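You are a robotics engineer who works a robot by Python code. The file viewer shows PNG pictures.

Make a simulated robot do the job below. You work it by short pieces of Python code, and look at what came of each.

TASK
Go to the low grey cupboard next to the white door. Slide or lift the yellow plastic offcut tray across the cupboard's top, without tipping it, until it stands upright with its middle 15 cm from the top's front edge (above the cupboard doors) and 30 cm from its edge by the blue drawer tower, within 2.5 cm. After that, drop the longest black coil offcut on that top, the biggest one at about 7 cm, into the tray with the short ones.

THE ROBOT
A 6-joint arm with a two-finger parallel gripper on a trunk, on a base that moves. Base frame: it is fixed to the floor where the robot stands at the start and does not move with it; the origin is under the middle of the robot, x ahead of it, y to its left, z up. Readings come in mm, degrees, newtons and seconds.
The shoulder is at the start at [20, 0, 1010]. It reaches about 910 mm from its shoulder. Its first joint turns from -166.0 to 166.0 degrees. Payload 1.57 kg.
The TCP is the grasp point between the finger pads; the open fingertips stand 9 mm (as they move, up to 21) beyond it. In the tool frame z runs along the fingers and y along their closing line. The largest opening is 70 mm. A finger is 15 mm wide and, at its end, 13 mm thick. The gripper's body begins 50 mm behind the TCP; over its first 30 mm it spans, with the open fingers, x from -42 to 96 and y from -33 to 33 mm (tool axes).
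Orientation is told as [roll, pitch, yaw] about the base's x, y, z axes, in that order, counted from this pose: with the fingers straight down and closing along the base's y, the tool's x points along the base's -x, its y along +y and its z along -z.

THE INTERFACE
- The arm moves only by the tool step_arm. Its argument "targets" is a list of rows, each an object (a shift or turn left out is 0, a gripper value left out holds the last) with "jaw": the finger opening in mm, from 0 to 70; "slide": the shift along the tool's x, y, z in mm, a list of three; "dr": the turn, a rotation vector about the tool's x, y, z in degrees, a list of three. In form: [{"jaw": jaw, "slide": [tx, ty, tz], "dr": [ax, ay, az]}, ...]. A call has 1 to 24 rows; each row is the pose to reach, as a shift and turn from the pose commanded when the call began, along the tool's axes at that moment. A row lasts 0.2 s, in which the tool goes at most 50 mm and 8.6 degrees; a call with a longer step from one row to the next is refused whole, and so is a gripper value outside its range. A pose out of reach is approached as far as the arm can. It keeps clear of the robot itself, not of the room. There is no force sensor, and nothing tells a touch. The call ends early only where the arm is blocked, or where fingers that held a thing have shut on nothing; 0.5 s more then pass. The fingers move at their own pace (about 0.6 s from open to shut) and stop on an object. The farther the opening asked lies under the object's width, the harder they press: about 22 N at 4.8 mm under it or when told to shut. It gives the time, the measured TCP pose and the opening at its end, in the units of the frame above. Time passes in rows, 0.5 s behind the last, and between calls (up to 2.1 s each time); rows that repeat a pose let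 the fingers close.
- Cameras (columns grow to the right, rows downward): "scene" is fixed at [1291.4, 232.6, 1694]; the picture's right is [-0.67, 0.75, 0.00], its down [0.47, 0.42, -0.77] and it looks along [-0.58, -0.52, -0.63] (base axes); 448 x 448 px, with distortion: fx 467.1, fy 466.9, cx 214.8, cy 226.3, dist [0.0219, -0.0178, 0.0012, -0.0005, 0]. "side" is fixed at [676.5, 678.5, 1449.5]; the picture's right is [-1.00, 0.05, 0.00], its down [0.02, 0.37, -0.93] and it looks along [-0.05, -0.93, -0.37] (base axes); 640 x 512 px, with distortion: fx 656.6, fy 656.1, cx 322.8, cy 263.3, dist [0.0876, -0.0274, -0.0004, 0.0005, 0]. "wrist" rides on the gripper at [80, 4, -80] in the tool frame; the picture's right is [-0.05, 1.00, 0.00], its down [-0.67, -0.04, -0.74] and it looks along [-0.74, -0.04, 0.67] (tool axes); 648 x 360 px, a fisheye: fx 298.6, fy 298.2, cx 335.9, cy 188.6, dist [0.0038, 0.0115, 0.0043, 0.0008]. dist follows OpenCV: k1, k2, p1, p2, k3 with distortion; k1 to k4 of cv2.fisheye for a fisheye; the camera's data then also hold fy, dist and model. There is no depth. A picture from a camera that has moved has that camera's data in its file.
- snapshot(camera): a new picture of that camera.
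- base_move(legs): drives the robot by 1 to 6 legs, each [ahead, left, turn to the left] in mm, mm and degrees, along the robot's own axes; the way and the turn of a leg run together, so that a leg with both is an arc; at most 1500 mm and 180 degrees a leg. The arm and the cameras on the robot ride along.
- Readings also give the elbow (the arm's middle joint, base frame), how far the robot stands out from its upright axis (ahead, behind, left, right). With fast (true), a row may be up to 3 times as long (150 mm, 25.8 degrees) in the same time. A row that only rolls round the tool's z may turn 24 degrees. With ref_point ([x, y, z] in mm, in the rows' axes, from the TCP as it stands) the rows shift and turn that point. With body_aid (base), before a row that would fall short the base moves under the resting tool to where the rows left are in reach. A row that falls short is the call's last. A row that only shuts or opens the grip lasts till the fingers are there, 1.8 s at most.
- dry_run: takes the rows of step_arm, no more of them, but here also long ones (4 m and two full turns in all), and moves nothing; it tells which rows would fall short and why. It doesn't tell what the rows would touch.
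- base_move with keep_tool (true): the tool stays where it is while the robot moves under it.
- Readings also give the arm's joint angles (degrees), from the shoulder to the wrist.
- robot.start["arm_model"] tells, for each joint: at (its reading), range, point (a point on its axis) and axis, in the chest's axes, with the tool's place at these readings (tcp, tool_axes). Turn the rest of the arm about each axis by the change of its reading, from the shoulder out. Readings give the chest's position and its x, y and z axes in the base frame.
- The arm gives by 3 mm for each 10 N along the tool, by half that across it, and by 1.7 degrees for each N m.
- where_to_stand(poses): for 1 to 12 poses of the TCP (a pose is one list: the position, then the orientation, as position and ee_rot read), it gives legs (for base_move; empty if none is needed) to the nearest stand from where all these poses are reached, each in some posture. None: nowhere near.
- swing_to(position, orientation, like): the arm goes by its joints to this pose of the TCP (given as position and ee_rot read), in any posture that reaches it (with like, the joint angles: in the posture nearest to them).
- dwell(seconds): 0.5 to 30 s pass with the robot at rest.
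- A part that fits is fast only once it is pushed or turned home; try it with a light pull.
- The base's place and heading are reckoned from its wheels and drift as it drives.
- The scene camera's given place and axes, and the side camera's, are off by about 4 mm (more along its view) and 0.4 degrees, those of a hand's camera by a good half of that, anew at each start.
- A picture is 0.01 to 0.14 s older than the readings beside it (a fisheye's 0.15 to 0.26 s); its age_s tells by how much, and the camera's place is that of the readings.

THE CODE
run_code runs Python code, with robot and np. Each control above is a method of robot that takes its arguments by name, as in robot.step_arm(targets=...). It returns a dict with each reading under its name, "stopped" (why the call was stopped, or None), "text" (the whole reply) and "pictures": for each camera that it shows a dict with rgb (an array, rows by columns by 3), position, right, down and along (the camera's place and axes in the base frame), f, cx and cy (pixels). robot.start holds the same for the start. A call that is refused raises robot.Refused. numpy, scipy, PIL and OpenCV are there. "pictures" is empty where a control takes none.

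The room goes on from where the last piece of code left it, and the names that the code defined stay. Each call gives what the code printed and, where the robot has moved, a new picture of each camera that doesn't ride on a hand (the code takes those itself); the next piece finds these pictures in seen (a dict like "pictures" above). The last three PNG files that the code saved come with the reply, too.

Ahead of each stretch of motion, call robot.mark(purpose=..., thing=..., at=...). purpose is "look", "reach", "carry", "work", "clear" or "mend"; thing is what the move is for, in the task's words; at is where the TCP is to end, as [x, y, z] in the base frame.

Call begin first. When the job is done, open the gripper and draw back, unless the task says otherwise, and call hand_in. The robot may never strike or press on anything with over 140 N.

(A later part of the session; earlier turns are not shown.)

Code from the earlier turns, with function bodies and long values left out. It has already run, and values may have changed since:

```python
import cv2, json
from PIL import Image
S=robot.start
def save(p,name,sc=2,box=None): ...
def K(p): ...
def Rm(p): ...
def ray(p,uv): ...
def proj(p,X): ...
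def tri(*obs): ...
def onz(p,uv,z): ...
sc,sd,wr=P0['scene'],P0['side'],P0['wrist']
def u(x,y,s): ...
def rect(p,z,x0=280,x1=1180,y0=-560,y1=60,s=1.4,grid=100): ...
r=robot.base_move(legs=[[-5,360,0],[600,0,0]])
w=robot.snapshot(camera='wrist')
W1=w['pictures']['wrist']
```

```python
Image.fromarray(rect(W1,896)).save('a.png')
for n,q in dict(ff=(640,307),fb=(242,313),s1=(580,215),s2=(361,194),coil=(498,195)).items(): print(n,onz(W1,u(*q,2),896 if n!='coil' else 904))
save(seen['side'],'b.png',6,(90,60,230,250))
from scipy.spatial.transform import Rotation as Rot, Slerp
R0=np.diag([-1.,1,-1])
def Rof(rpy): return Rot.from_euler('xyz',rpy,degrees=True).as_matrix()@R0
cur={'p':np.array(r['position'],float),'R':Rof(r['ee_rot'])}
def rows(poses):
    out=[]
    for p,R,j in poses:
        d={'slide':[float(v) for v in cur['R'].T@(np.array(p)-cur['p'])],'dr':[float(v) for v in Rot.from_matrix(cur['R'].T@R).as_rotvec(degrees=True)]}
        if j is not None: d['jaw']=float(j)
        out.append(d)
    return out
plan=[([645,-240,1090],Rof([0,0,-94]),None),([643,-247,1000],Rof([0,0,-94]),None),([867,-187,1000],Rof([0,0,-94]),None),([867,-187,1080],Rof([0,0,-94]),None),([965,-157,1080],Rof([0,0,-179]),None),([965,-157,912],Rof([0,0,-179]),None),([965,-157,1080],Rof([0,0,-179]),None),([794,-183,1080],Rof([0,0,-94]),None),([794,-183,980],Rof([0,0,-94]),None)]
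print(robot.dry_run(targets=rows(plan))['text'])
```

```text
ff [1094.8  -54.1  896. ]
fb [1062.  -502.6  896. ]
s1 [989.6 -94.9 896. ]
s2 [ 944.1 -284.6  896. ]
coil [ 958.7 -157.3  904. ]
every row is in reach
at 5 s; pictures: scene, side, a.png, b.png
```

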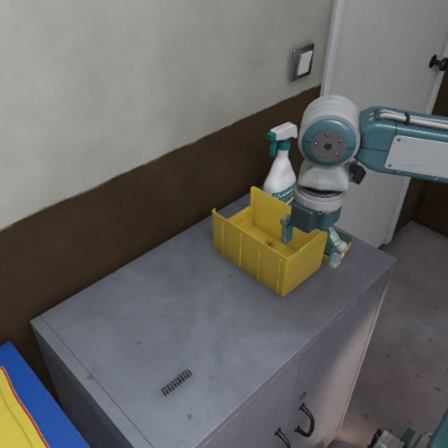

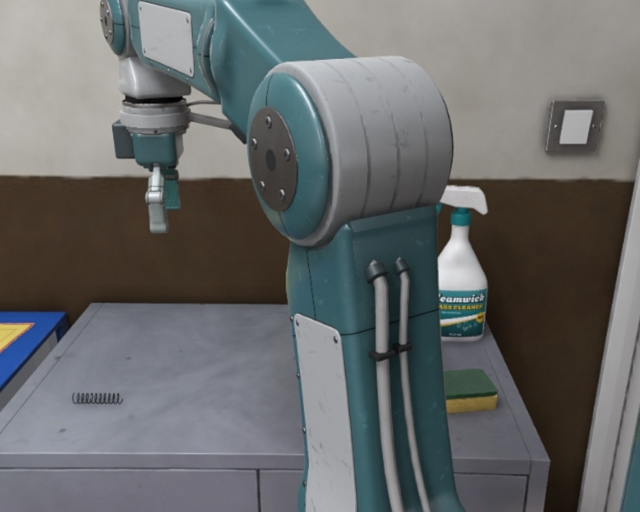

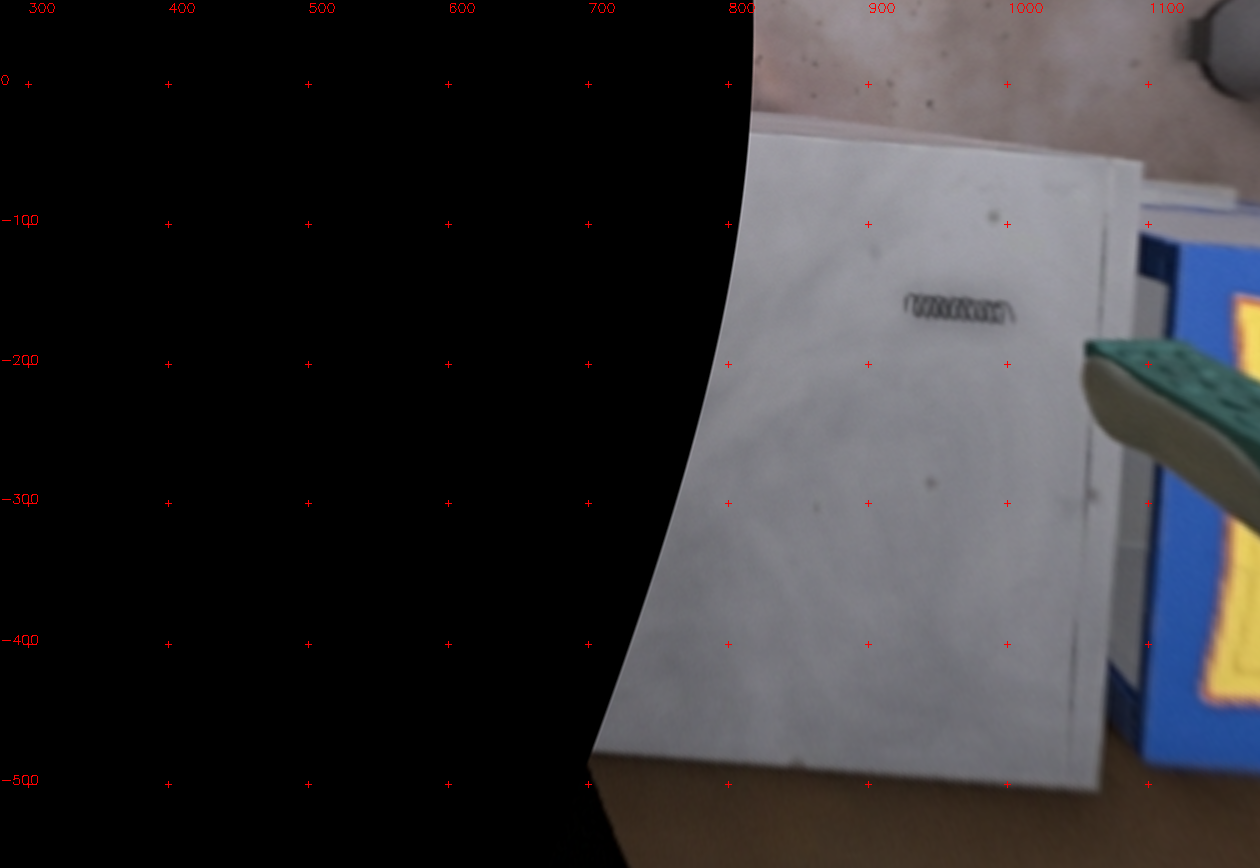

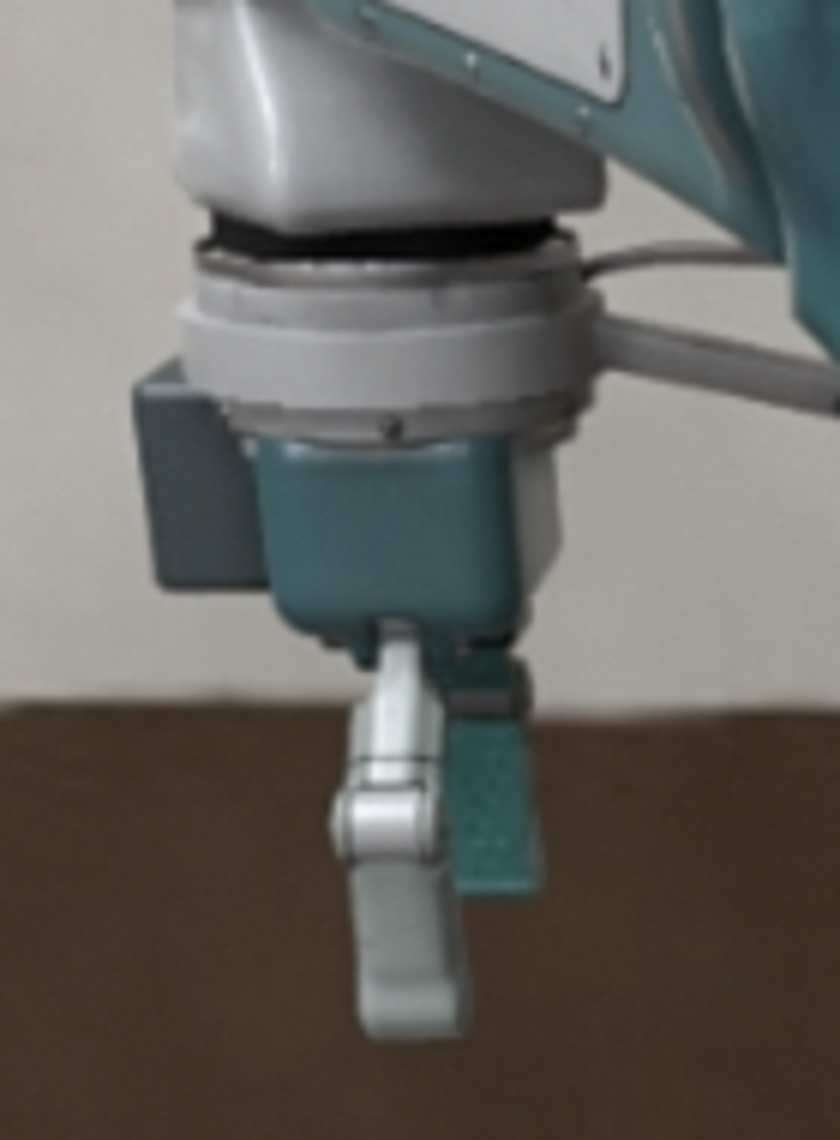

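```python
def ease(n,a=2):
    w=np.array([min(1,(i+1)/(a+1),(n-i)/(a+1)) for i in range(n)]); return np.cumsum(w)/w.sum()
def bez(ctrl,t):
    c=[np.array(x,float) for x in ctrl]
    while len(c)>1: c=[(1-t)*a+t*b for a,b in zip(c,c[1:])]
    return c[0]
def path(ctrl,R1=None,jaw=None,step=40,ang=8.2,a=2):
    R1=cur['R'] if R1 is None else R1
    sl=Slerp([0,1],Rot.from_matrix([cur['R'],R1])); tot=np.degrees(Rot.from_matrix(cur['R'].T@R1).magnitude())
    ts=np.linspace(0,1,200); pts=np.array([bez([cur['p']]+list(ctrl),t) for t in ts]); L=np.r_[0,np.cumsum(np.linalg.norm(np.diff(pts,axis=0),axis=1))]
    for n in range(1,60):
        s=ease(n,a); ds=np.diff(np.r_[0,s]).max()
        if ds*L[-1]<=step and ds*tot<=ang: break
    return [(np.array([np.interp(t*L[-1],L,pts[:,k]) for k in range(3)]),sl(min(t,1)).as_matrix(),jaw) for t in s]
def go(poses):
    global r
    r=robot.step_arm(targets=rows(poses)); print(len(poses),'rows;',r['text'])
    if r['stopped'] is None: cur['p']=np.array(poses[-1][0],float);cur['R']=poses[-1][1]
    else: cur['p']=np.array(r['position'],float);cur['R']=Rof(r['ee_rot'])
    return r
def wsnap(name='wrist.png'):
    p=robot.snapshot(camera='wrist')['pictures']['wrist']; save(p,name,2); return p
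robot.mark(purpose='reach',thing='yellow plastic offcut tray',at=[638,-247,1005])
go(path([[660,-215,1180],[638,-247,1075]],Rof([0,0,-94.2]),jaw=45))
W2=wsnap()
```

```text
14 rows; time: 9.1
position: [637.0, -247.1, 1076.1]
ee_rot: [0.1, 0.0, -94.4]
width: 44.7
joint angles: [87.7, 35.2, 0.0, 63.3, 0.1, 81.5, 6.6]
elbow: [620.4, 115.6, 1287.4]
joints allow a turn about the tool's z of: [160.0, -170.0]
robot x, y, heading: [591.8, 352.8, -0.4]
stands out: [370.0, 372.0, 308.0, 644.0]
chest position: [592.5, 352.7, 1009.0]
chest axes: [[1.0, -0.0005, -0.0002], [0.0005, 1.0, 0.0016], [0.0002, -0.0016, 1.0]]
at 9 s; pictures: scene, side, wrist.png
```

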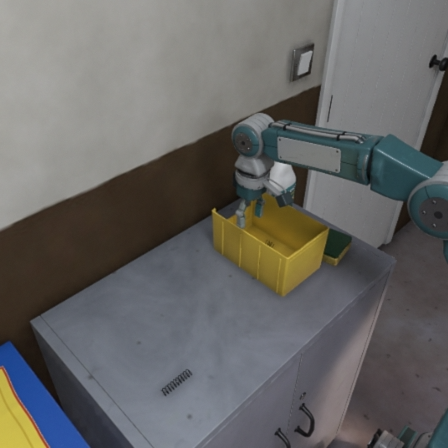

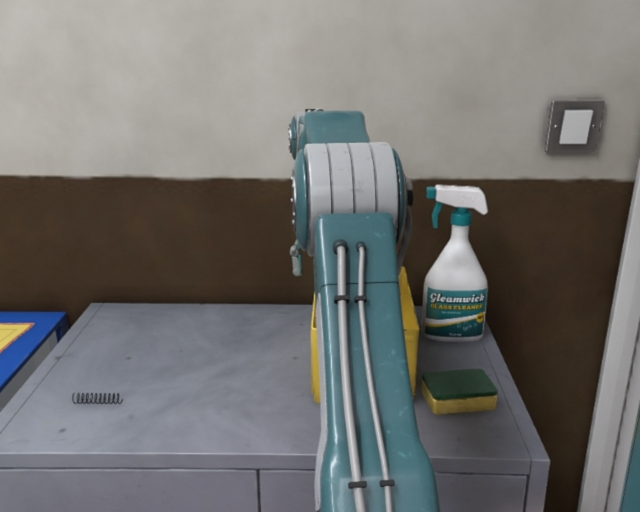

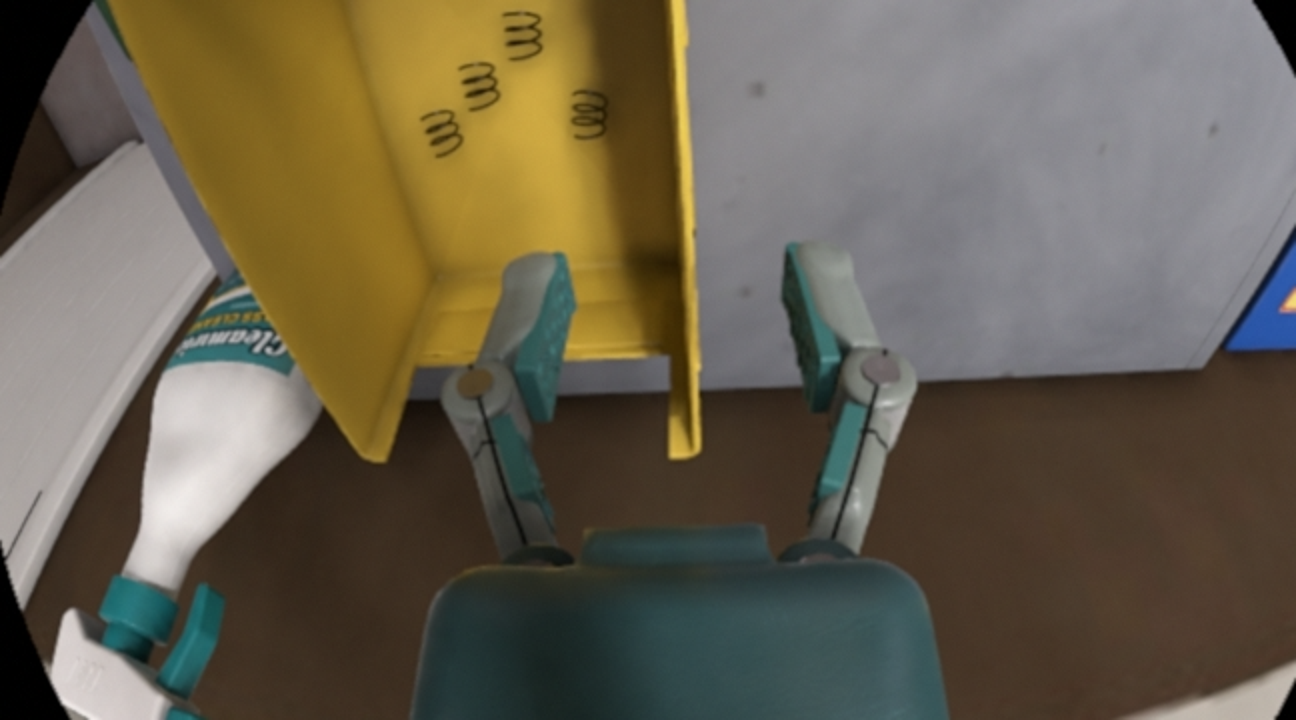

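```python
for q in [(678,5),(682,100),(687,200),(692,330),(697,450),(364,455),(122,5),(220,235)]: print(q,onz(W2,u(*q,2),1021))
for q in [(756,89),(1213,130),(1202,367),(745,291),(700,389)]: print(q,onz(W2,u(*q,2),896))
print('spot',tri((sc,u(691,828,3)),(sd,u(590,716,2))))
print('s2',tri((W1,u(361,194,2)),(W2,u(1213,130,2))),'fb',tri((W1,u(242,313,2)),(W2,u(1202,367,2))))
for q in [(522,35),(480,86),(441,132),(590,114)]: print('short',onz(W2,u(*q,2),907))
# fingertips in tool frame (plane x=+7.5)
def intool(p,rr,uv,x=7.5):
    o,d=ray(p,uv);R=Rof(rr['ee_rot']);o=R.T@(o-np.array(rr['position']));d=R.T@d
    return (o+d*(x-o[0])/d[0]).round(1)
for q in [(564,254),(786,245)]: print(intool(W2,r,u(*q,2)))
for q in [(576,302),(783,293)]: print(intool(W2,r,u(*q,2),-7.5))
for q in [(498,283),(855,268)]: print(intool(wr,S,u(*q,2)))
for q in [(515,335),(846,320)]: print(intool(wr,S,u(*q,2),-7.5))
save(seen['scene'],'a.png',8,(195,150,365,310))
```

```text
(678, 5) [ 644.1 -197.4 1021. ]
(682, 100) [ 642.2 -220.8 1021. ]
(687, 200) [ 640.1 -249.  1021. ]
(692, 330) [ 636.4 -296.1 1021. ]
(697, 450) [ 631.6 -361.4 1021. ]
(364, 455) [ 484.4 -351.2 1021. ]
(122, 5) [ 502.5 -152.8 1021. ]
(220, 235) [ 492.1 -230.6 1021. ]
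(756, 89) [ 671.8 -267.9  896. ]
(1213, 130) [ 946.3 -283.5  896. ]
(1202, 367) [1065.1 -501.1  896. ]
(745, 291) [ 660.1 -388.   896. ]
(700, 389) [ 626.6 -469.7  896. ]
spot (array([ 676.8, -267.6,  896. ]), [4.0, 4.0])
s2 (array([ 942.1, -282. ,  899.7]), [0.1, 0.1]) fb (array([1057.7, -495.7,  901. ]), [0.6, 0.6])
short [ 576.7 -224.5  907. ]
short [ 552.4 -243.3  907. ]
short [ 527. -261.  907.]
short [ 597.6 -266.5  907. ]
[  7.5 -23.   20.7]
[ 7.5 23.5 20.8]
[ -7.5 -23.   22.5]
[-7.5 24.2 22.9]
[  7.5 -35.7  13.2]
[ 7.5 36.8 13.2]
[ -7.5 -35.7  13.3]
[-7.5 37.3 13.9]
at 9 s; pictures: a.png
```

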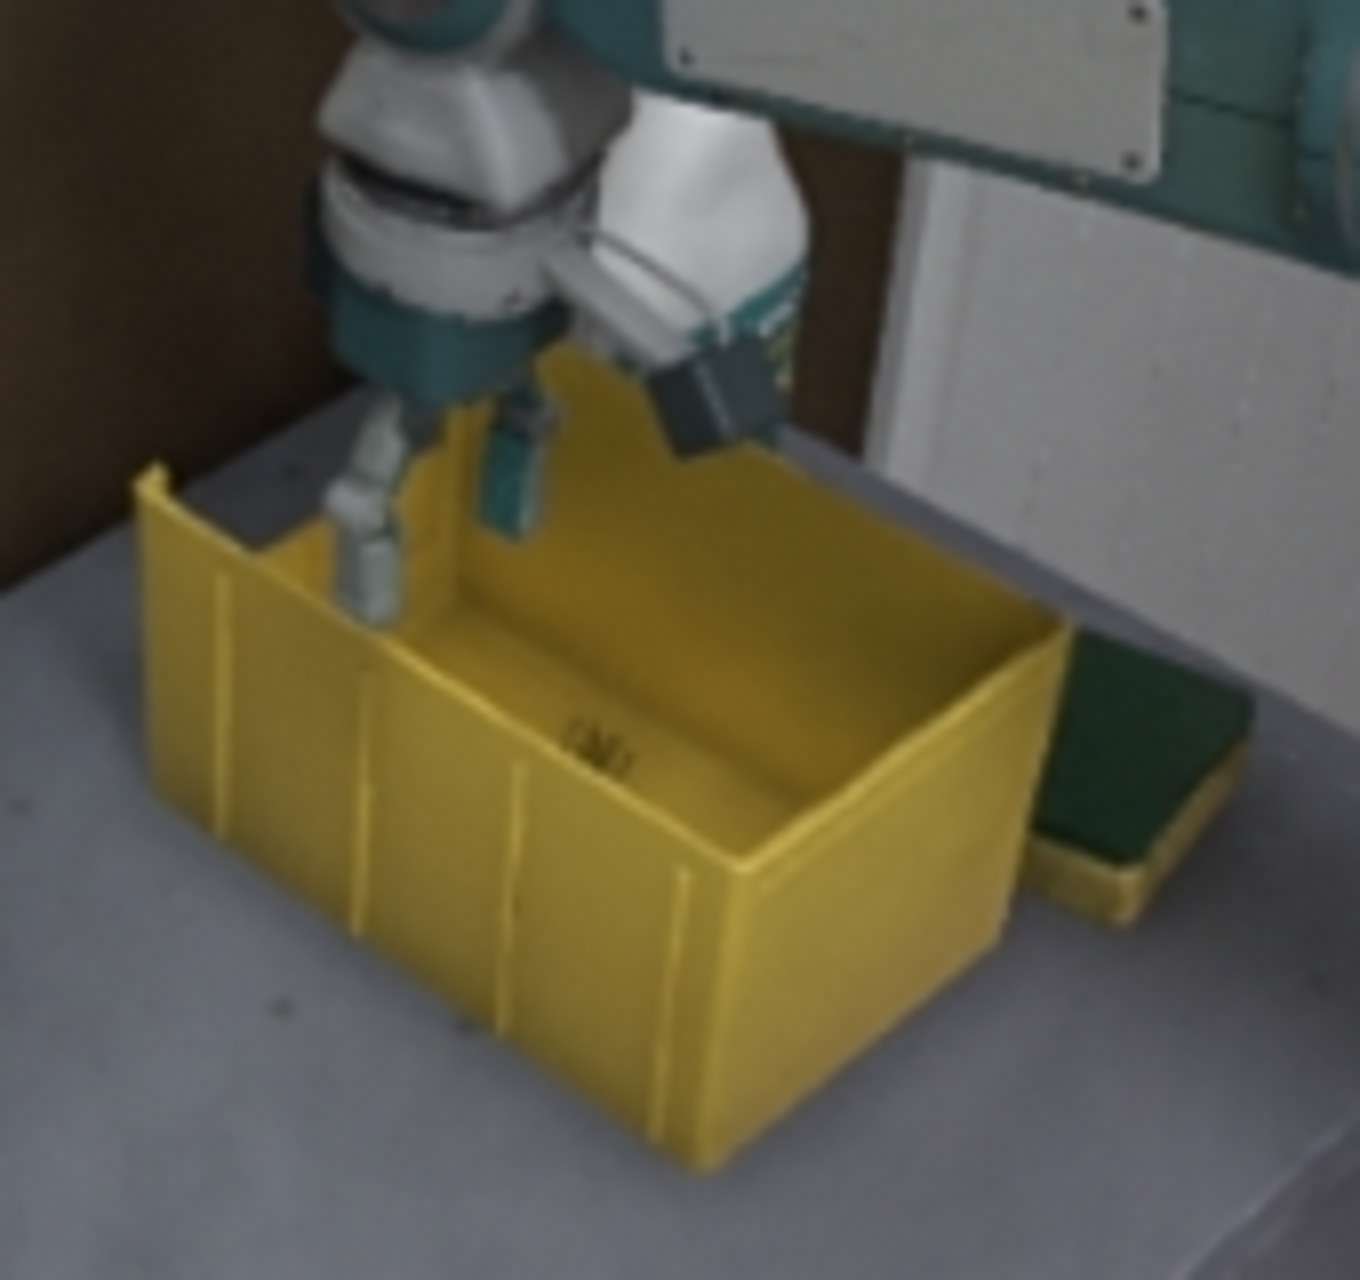

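```python
G=np.array([639.7,-246.5,1008])
robot.mark(purpose='reach',thing='yellow plastic offcut tray',at=G.tolist())
ps=path([G],step=25,a=1)
ps.append((G,ps[-1][1],0))
go(ps)
W3=wsnap()
save(robot.snapshot(camera='scene')['pictures']['scene'],'a.png',8,(195,150,365,310))
```

```text
5 rows; time: 11.5
position: [638.7, -244.6, 1009.0]
ee_rot: [-0.1, 0.1, -94.4]
width: 3.0
joint angles: [87.4, 36.6, 0.0, 71.4, -0.1, 72.0, 7.0]
elbow: [621.3, 106.3, 1274.3]
joints allow a turn about the tool's z of: [160.0, -180.0]
robot x, y, heading: [591.8, 352.8, -0.4]
stands out: [370.0, 372.0, 308.0, 643.0]
chest position: [592.5, 352.9, 1009.0]
chest axes: [[1.0, -0.0005, -0.0002], [0.0005, 1.0, 0.0014], [0.0002, -0.0014, 1.0]]
at 12 s; pictures: scene, side, wrist.png, a.png
```

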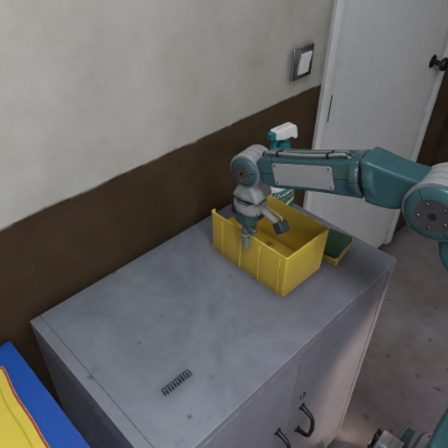

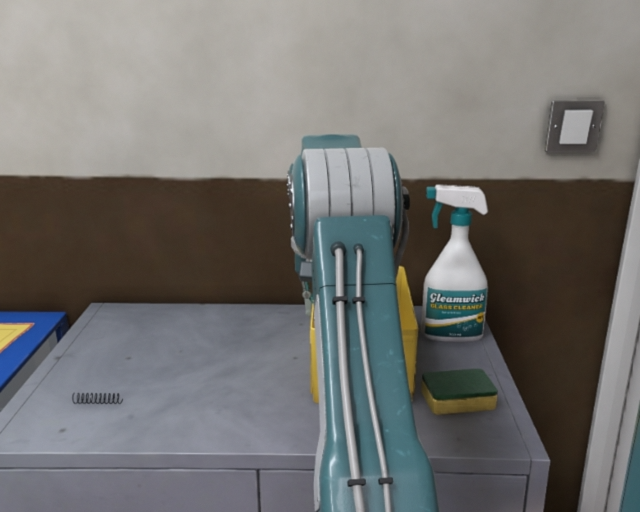

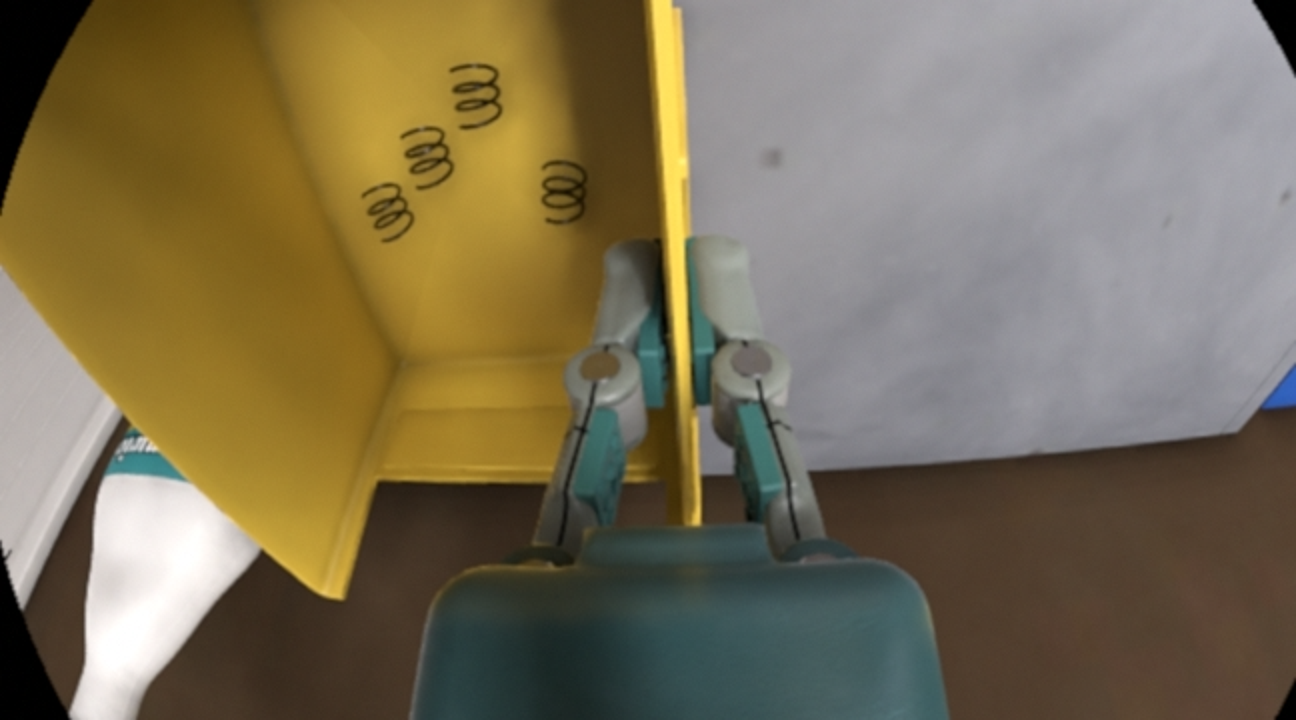

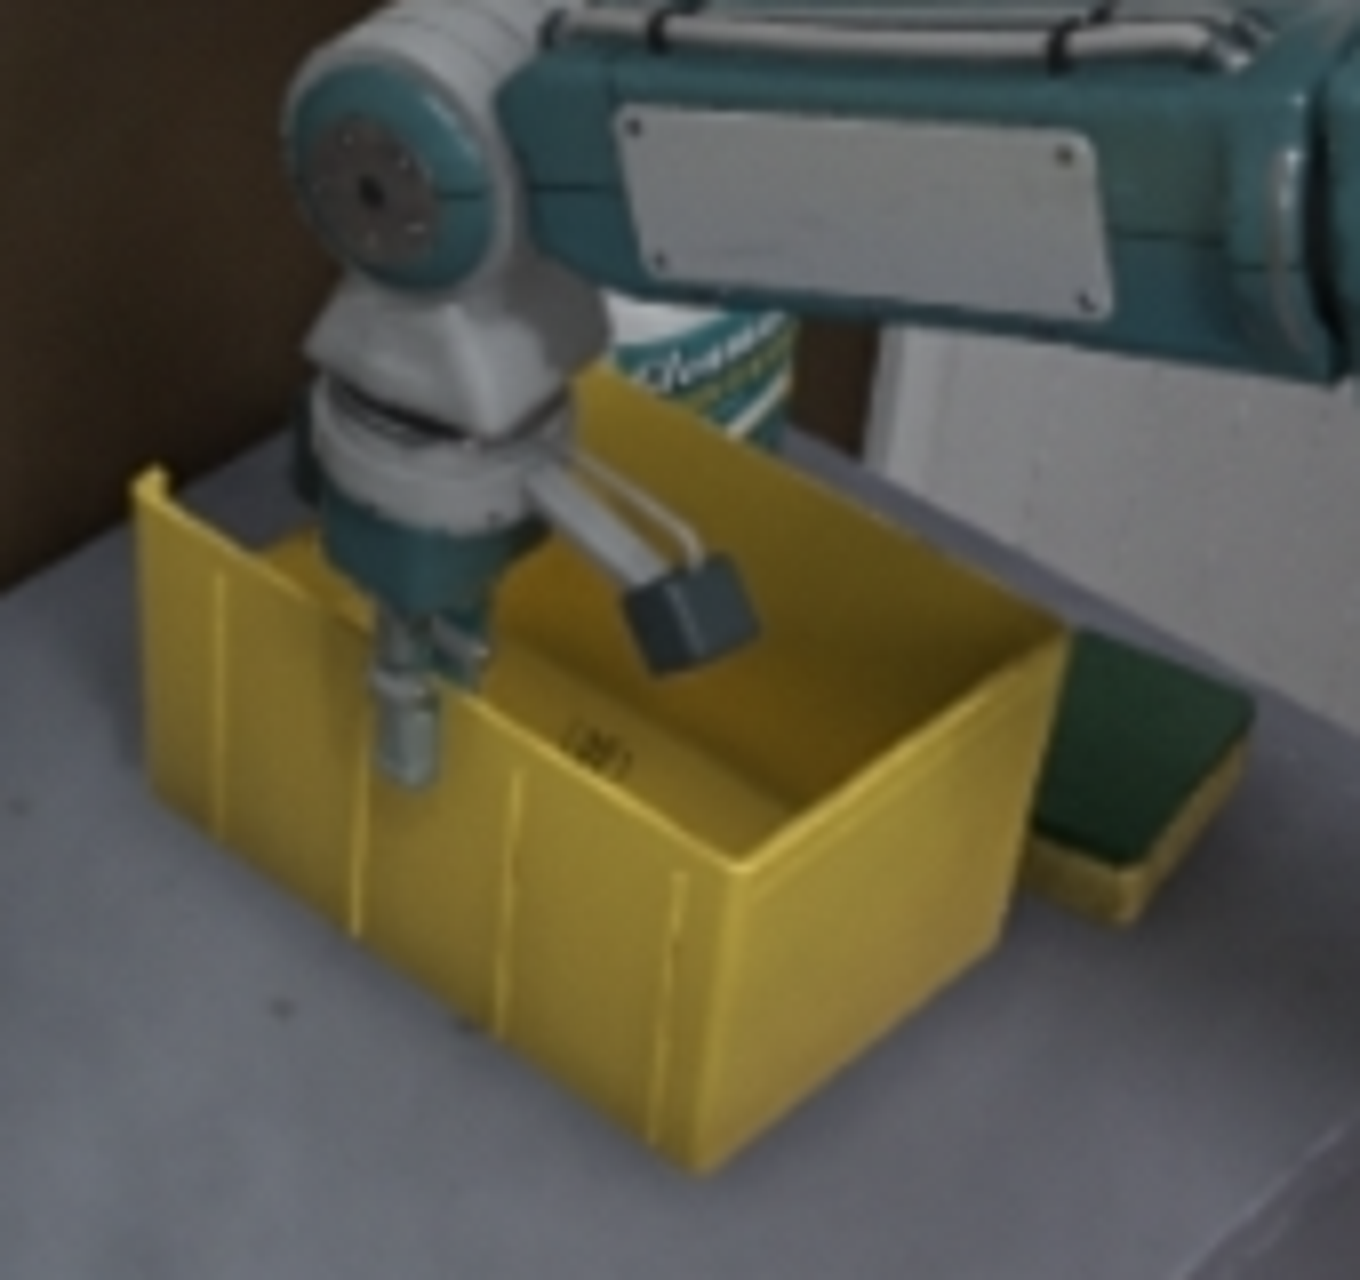

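```python
D=np.array([220.5,60,0]);T=G+D
robot.mark(purpose='carry',thing='yellow plastic offcut tray',at=T.tolist())
s=ease(13,3); lift=[4,7,8,8,8,8,8,8,8,7,5,2.5,0]
go([(G+D*t+[0,0,h],cur['R'],None) for t,h in zip(s,lift)])
W4=wsnap()
sc4=robot.snapshot(camera='scene')['pictures']['scene'];sd4=robot.snapshot(camera='side')['pictures']['side']
save(sc4,'a.png',3);Image.fromarray(rect(sc4,896)).save('b.png')
```

```text
13 rows; time: 14.4
position: [860.4, -185.7, 1012.0]
ee_rot: [-0.1, 0.1, -94.4]
width: 3.0
joint angles: [65.3, 35.6, 0.0, 73.1, 0.0, 71.3, 29.0]
elbow: [712.8, 133.7, 1282.7]
joints allow a turn about the tool's z of: [140.0, -200.0]
robot x, y, heading: [591.9, 352.8, -0.4]
stands out: [370.0, 372.0, 308.0, 592.0]
chest position: [592.6, 353.5, 1009.3]
chest axes: [[1.0, -0.0005, -0.0007], [0.0005, 1.0, 0.0014], [0.0007, -0.0014, 1.0]]
at 14 s; pictures: scene, side, wrist.png, a.png, b.png
```

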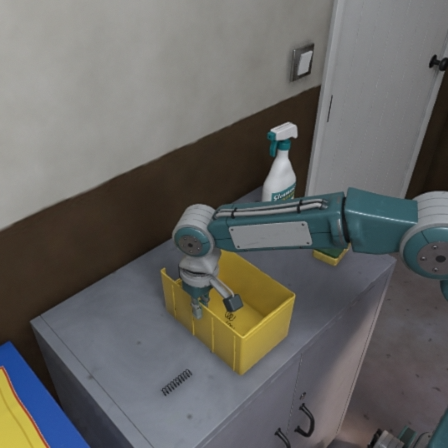

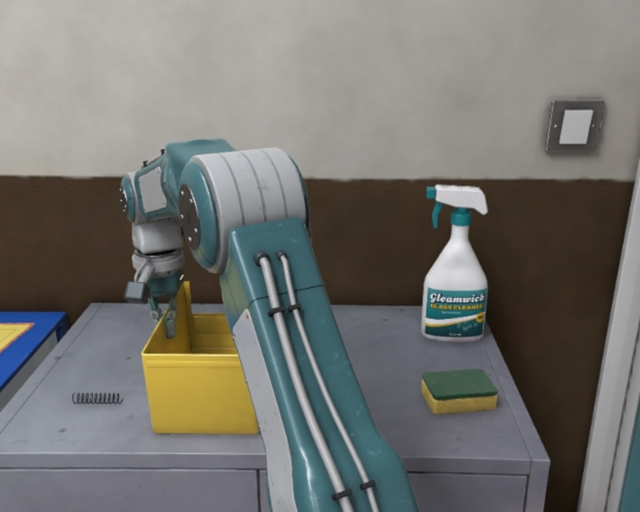

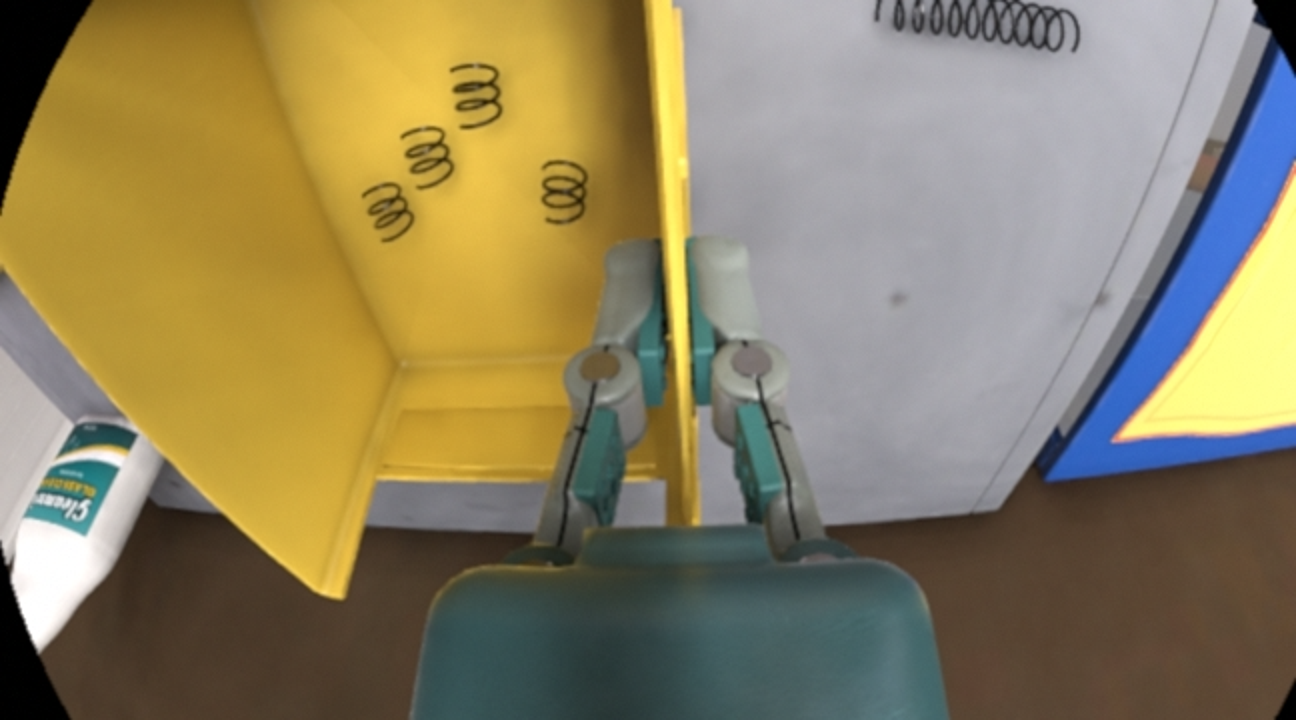

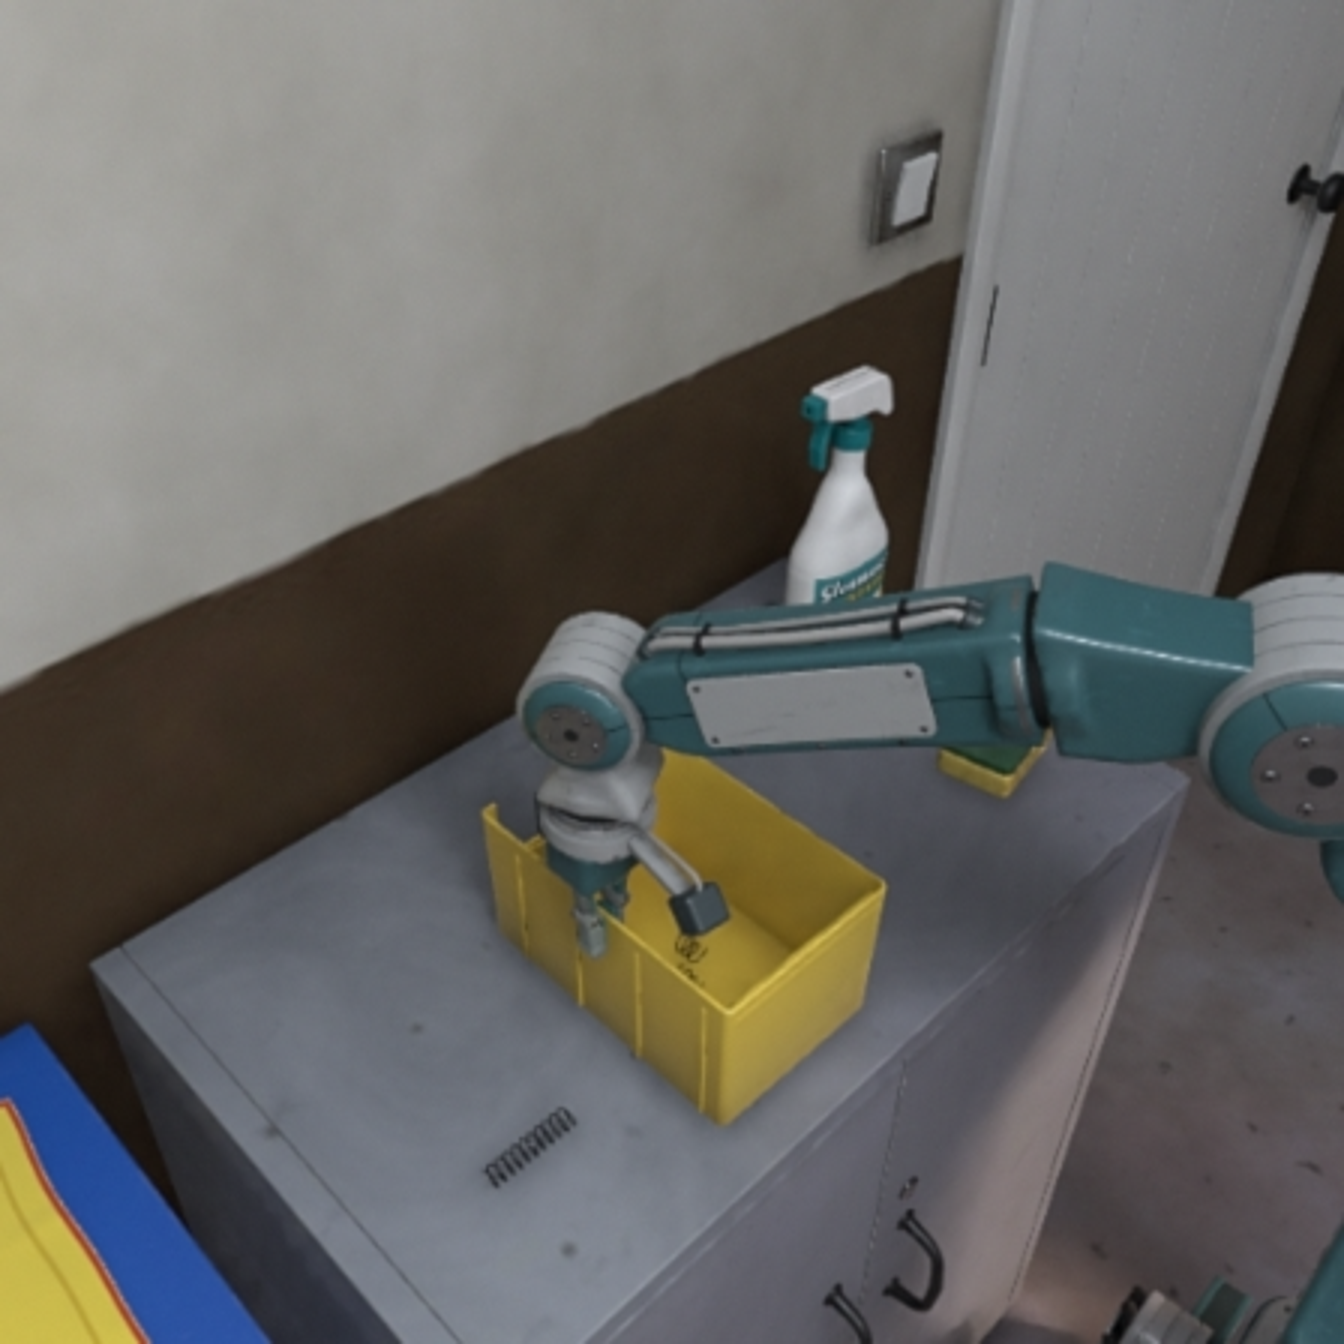

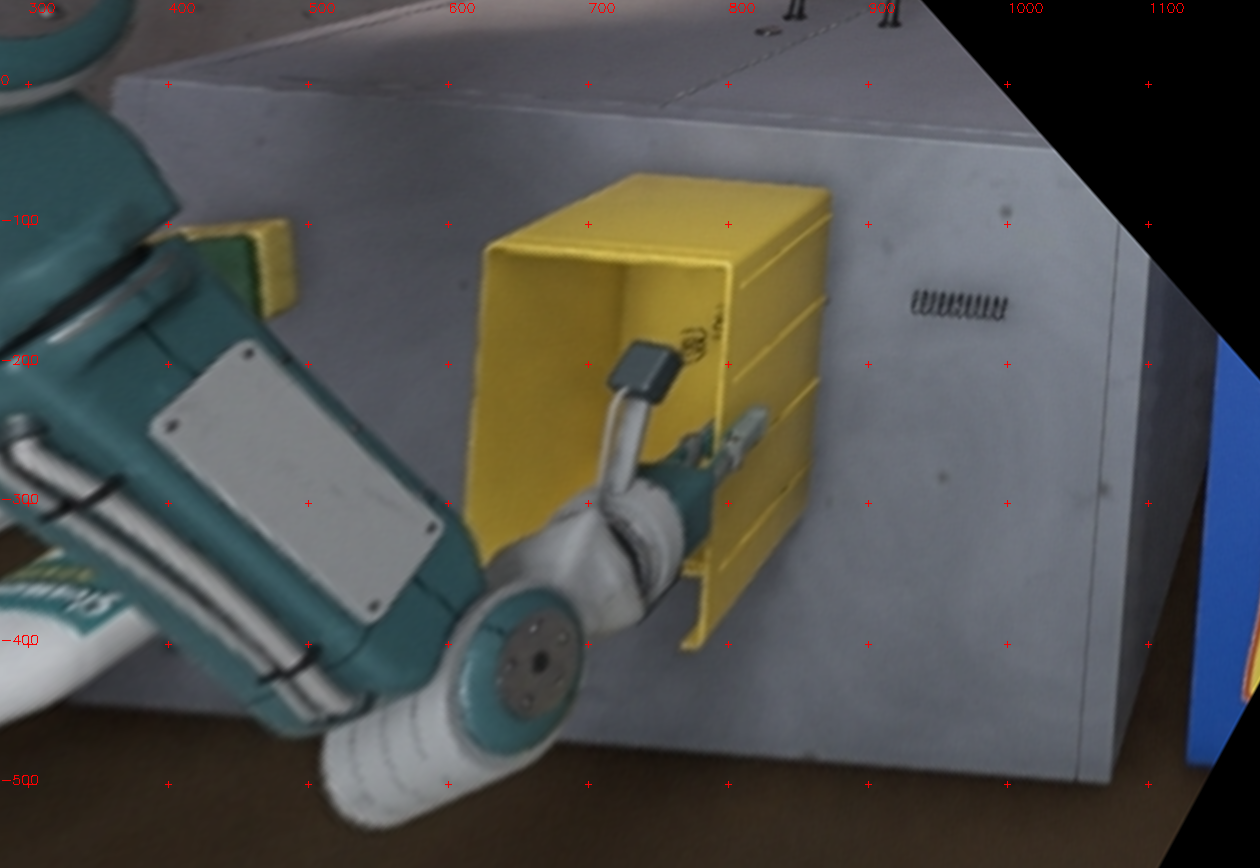

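```python
save(sd4,'a.png',8,(60,270,220,470));save(sc4,'b.png',8,(150,240,310,400))
print('top front +x',tri((sc4,u(727,1010,3)),(sd4,(142,352.5))))
print('bot front +x',tri((sc4,u(724,1125,3)),(sd4,(153.5,433))))
print('top back +x',tri((sc4,u(485,810,3)),(sd4,(183,282.5))))
ex=np.array([np.cos(np.radians(-4.2)),np.sin(np.radians(-4.2)),0]);ey=np.array([-ex[1],ex[0],0])
def dists(p,a,b):
    c=(onz(p,u(*a,3),1021)+onz(p,u(*b,3),1021))/2
    return c,(onz(sc,u(1188,777,3),896)-c)@ey,(onz(sc,u(91,964,3),896)-c)@ex
print(dists(sc4,(484,808),(887,885)))
for q in [(898,298),(998,510),(1102,298)]: print(q,onz(W4,u(*q,2),896))
print('s2',tri((W1,u(361,194,2)),(W2,u(1213,130,2)),(W3,u(1286,196,2)),(W4,u(898,298,2))))
print('s3',tri((W2,u(756,89,2)),(W3,u(771,157,2))))
```

```text
top front +x (array([ 873.2,  -76.7, 1021.7]), [3.7, 3.7])
bot front +x (array([869.3, -76.7, 898.2]), [3.1, 3.1])
top back +x (array([ 853.8, -305.1, 1020.2]), [2.7, 2.7])
(array([ 794.1 , -181.75, 1021.  ]), np.float64(152.65156760664556), np.float64(299.57321000995677))
(898, 298) [ 947.4 -281.1  896. ]
(998, 510) [1067.6 -502.3  896. ]
(1102, 298) [1062.  -288.9  896. ]
s2 (array([ 946.1, -283.2,  896.4]), [2.5, 0.3, 1.4, 2.4])
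s3 (array([ 671.5, -266.2,  900.5]), [0.2, 0.2])
at 14 s; pictures: a.png, b.png
```

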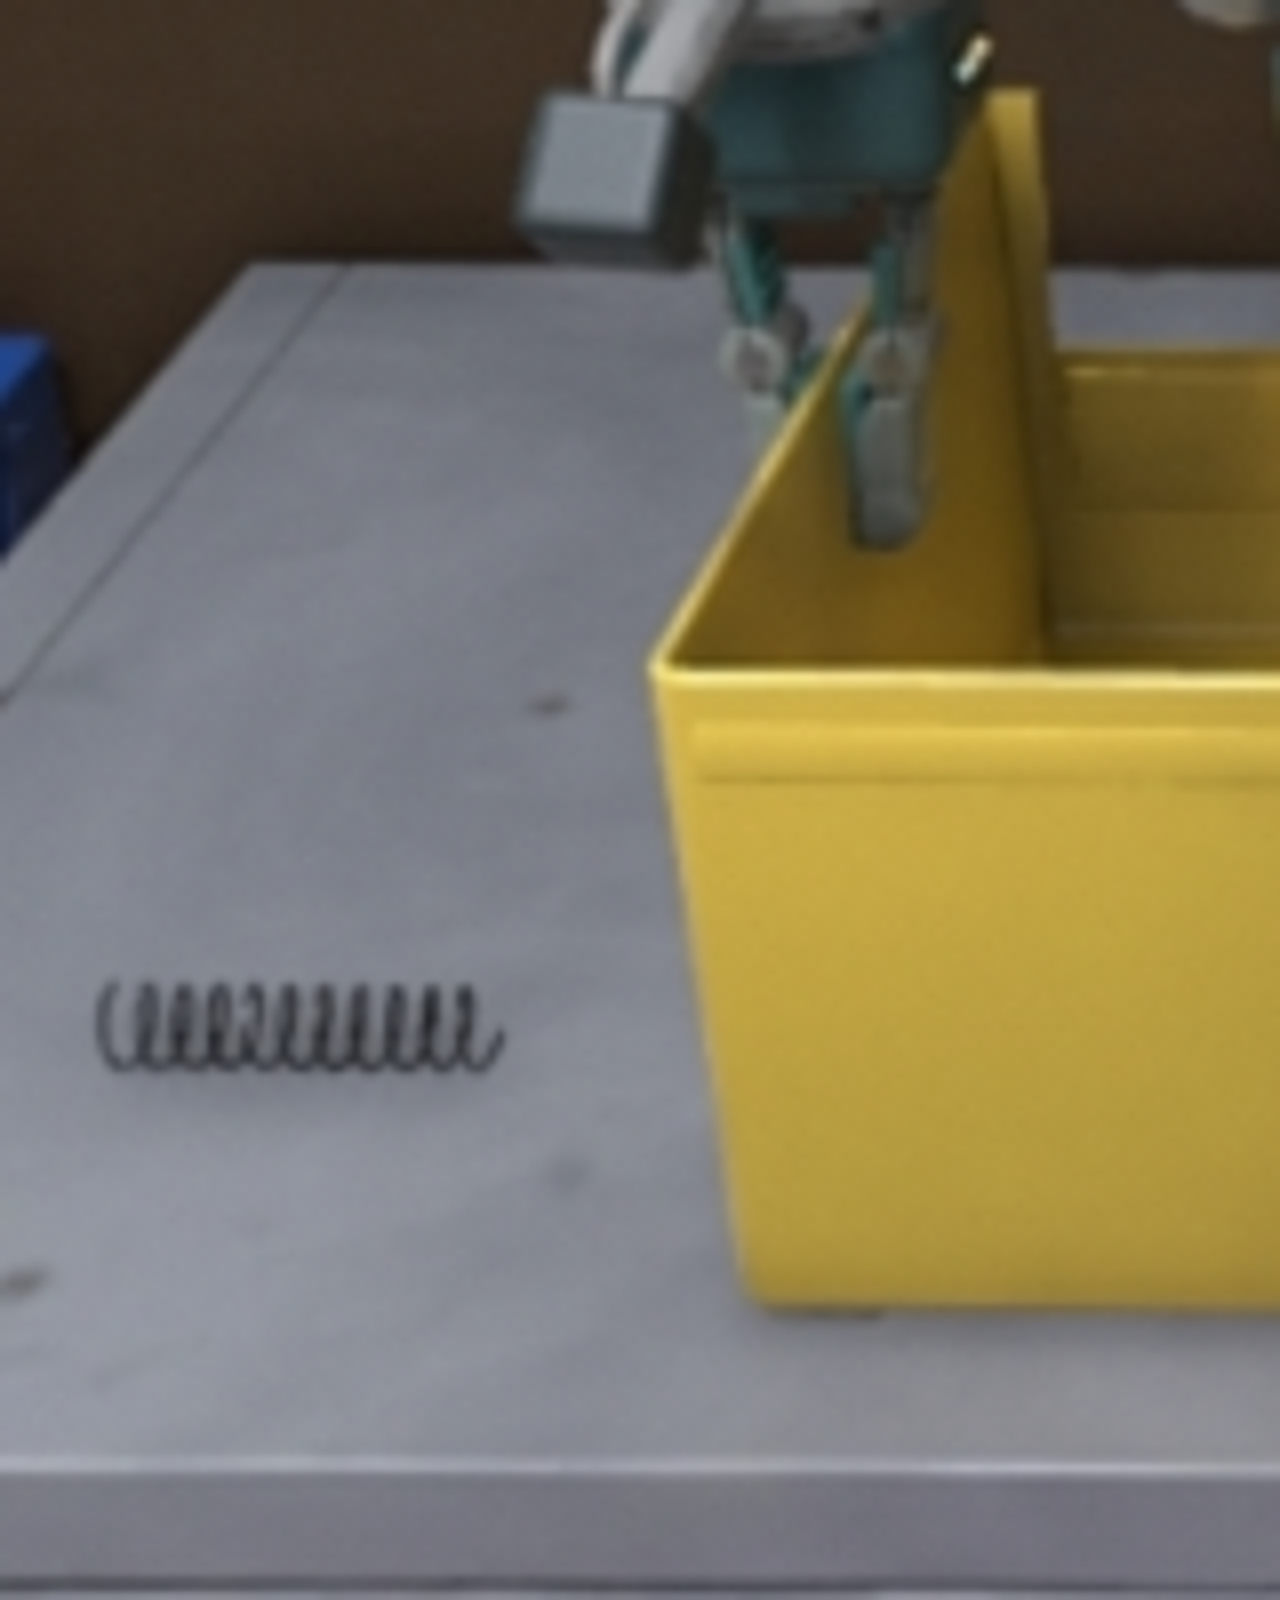

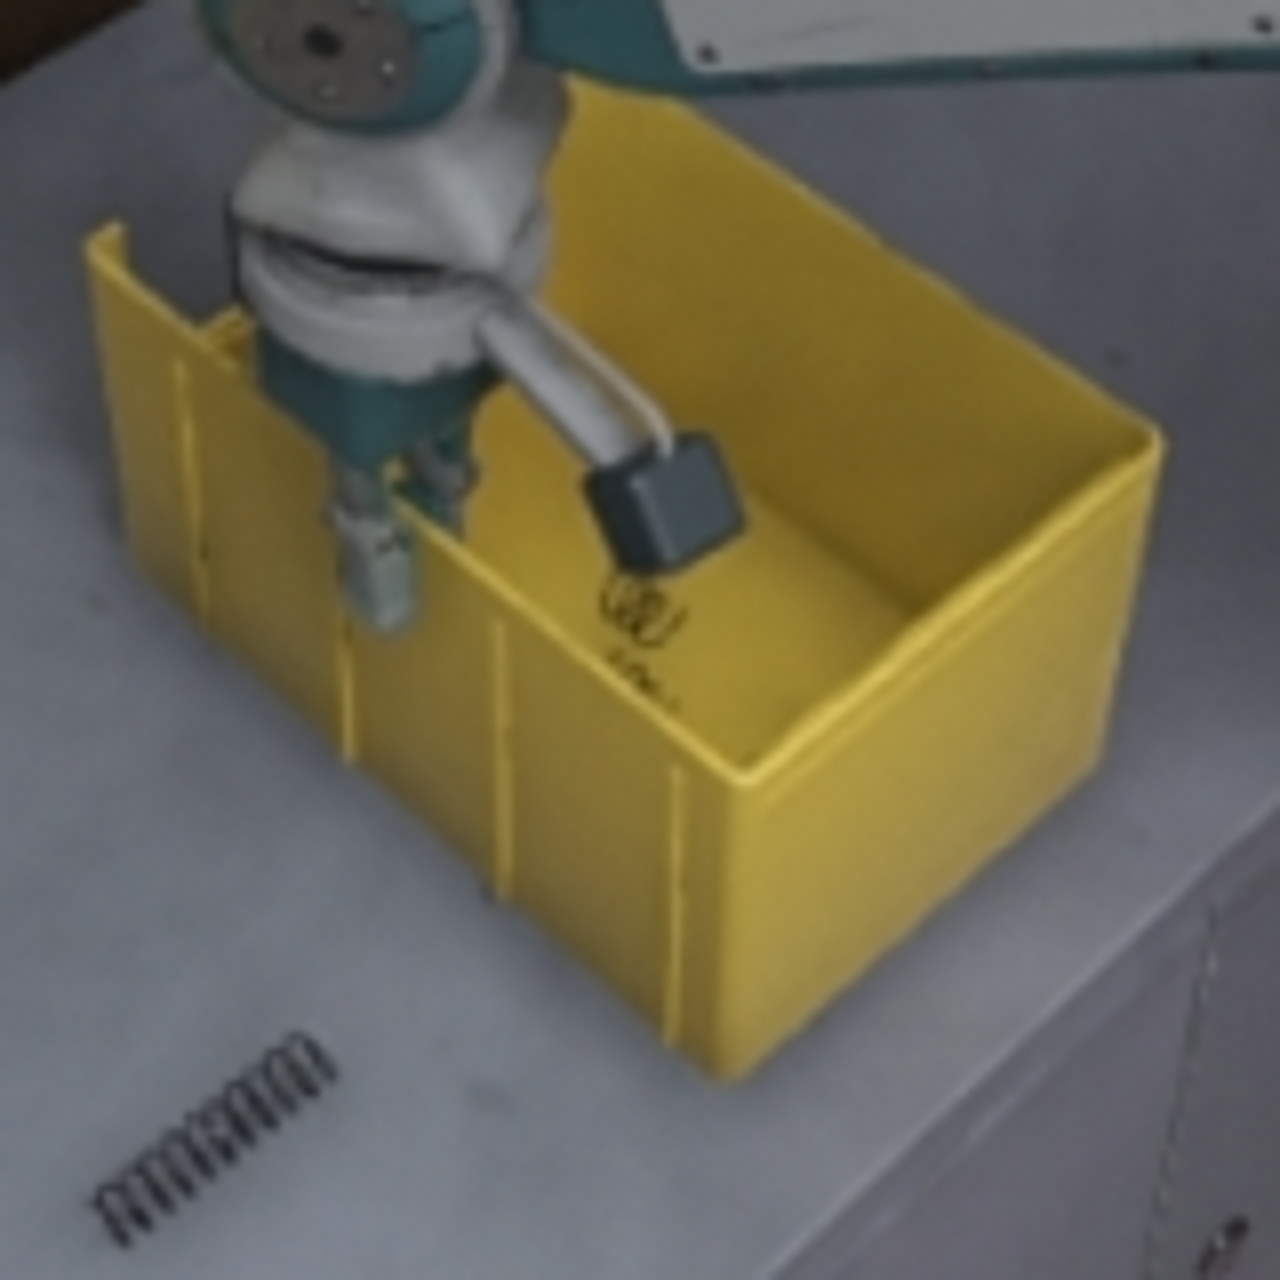

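```python
robot.mark(purpose='clear',thing='yellow plastic offcut tray',at=(T+[0,0,55]).tolist())
R=cur['R']
go([(T,R,40),(T+[0,0,18],R,40),(T+[0,0,40],R,40),(T+[2,0,55],R,40)])
robot.mark(purpose='reach',thing='longest black coil offcut',at=[961,-157,920])
go(path([[930,-168,1080],[965,-157,1070],[961,-157,965]],Rof([0,0,-184]),jaw=40,a=1))
W5=wsnap()
sc5=robot.snapshot(camera='scene')['pictures']['scene'];sd5=robot.snapshot(camera='side')['pictures']['side']
save(sd5,'a.png',8,(20,270,180,440))
```

```text
4 rows; time: 16.1
position: [863.4, -186.7, 1063.3]
ee_rot: [-0.2, 0.2, -94.4]
width: 39.9
joint angles: [65.1, 34.4, 0.0, 66.5, -0.1, 79.2, 29.2]
elbow: [710.4, 142.9, 1285.8]
joints allow a turn about the tool's z of: [140.0, -200.0]
robot x, y, heading: [591.8, 352.8, -0.4]
stands out: [370.0, 372.0, 308.0, 593.0]
chest position: [592.6, 353.5, 1009.3]
chest axes: [[1.0, -0.0005, -0.0007], [0.0005, 1.0, 0.0014], [0.0007, -0.0014, 1.0]]
12 rows; time: 19.6
position: [957.8, -156.4, 966.1]
ee_rot: [-0.2, 0.1, 176.0]
width: 39.9
joint angles: [55.8, 41.7, 0.0, 69.7, 0.2, 68.7, 128.1]
elbow: [763.6, 131.3, 1254.3]
joints allow a turn about the tool's z of: [40.0, -300.0]
robot x, y, heading: [591.8, 352.8, -0.4]
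stands out: [475.0, 371.0, 308.0, 566.0]
chest position: [592.9, 353.5, 1009.3]
chest axes: [[1.0, -0.0005, -0.001], [0.0005, 1.0, 0.0013], [0.001, -0.0013, 1.0]]
at 20 s; pictures: scene, side, wrist.png, a.png
```

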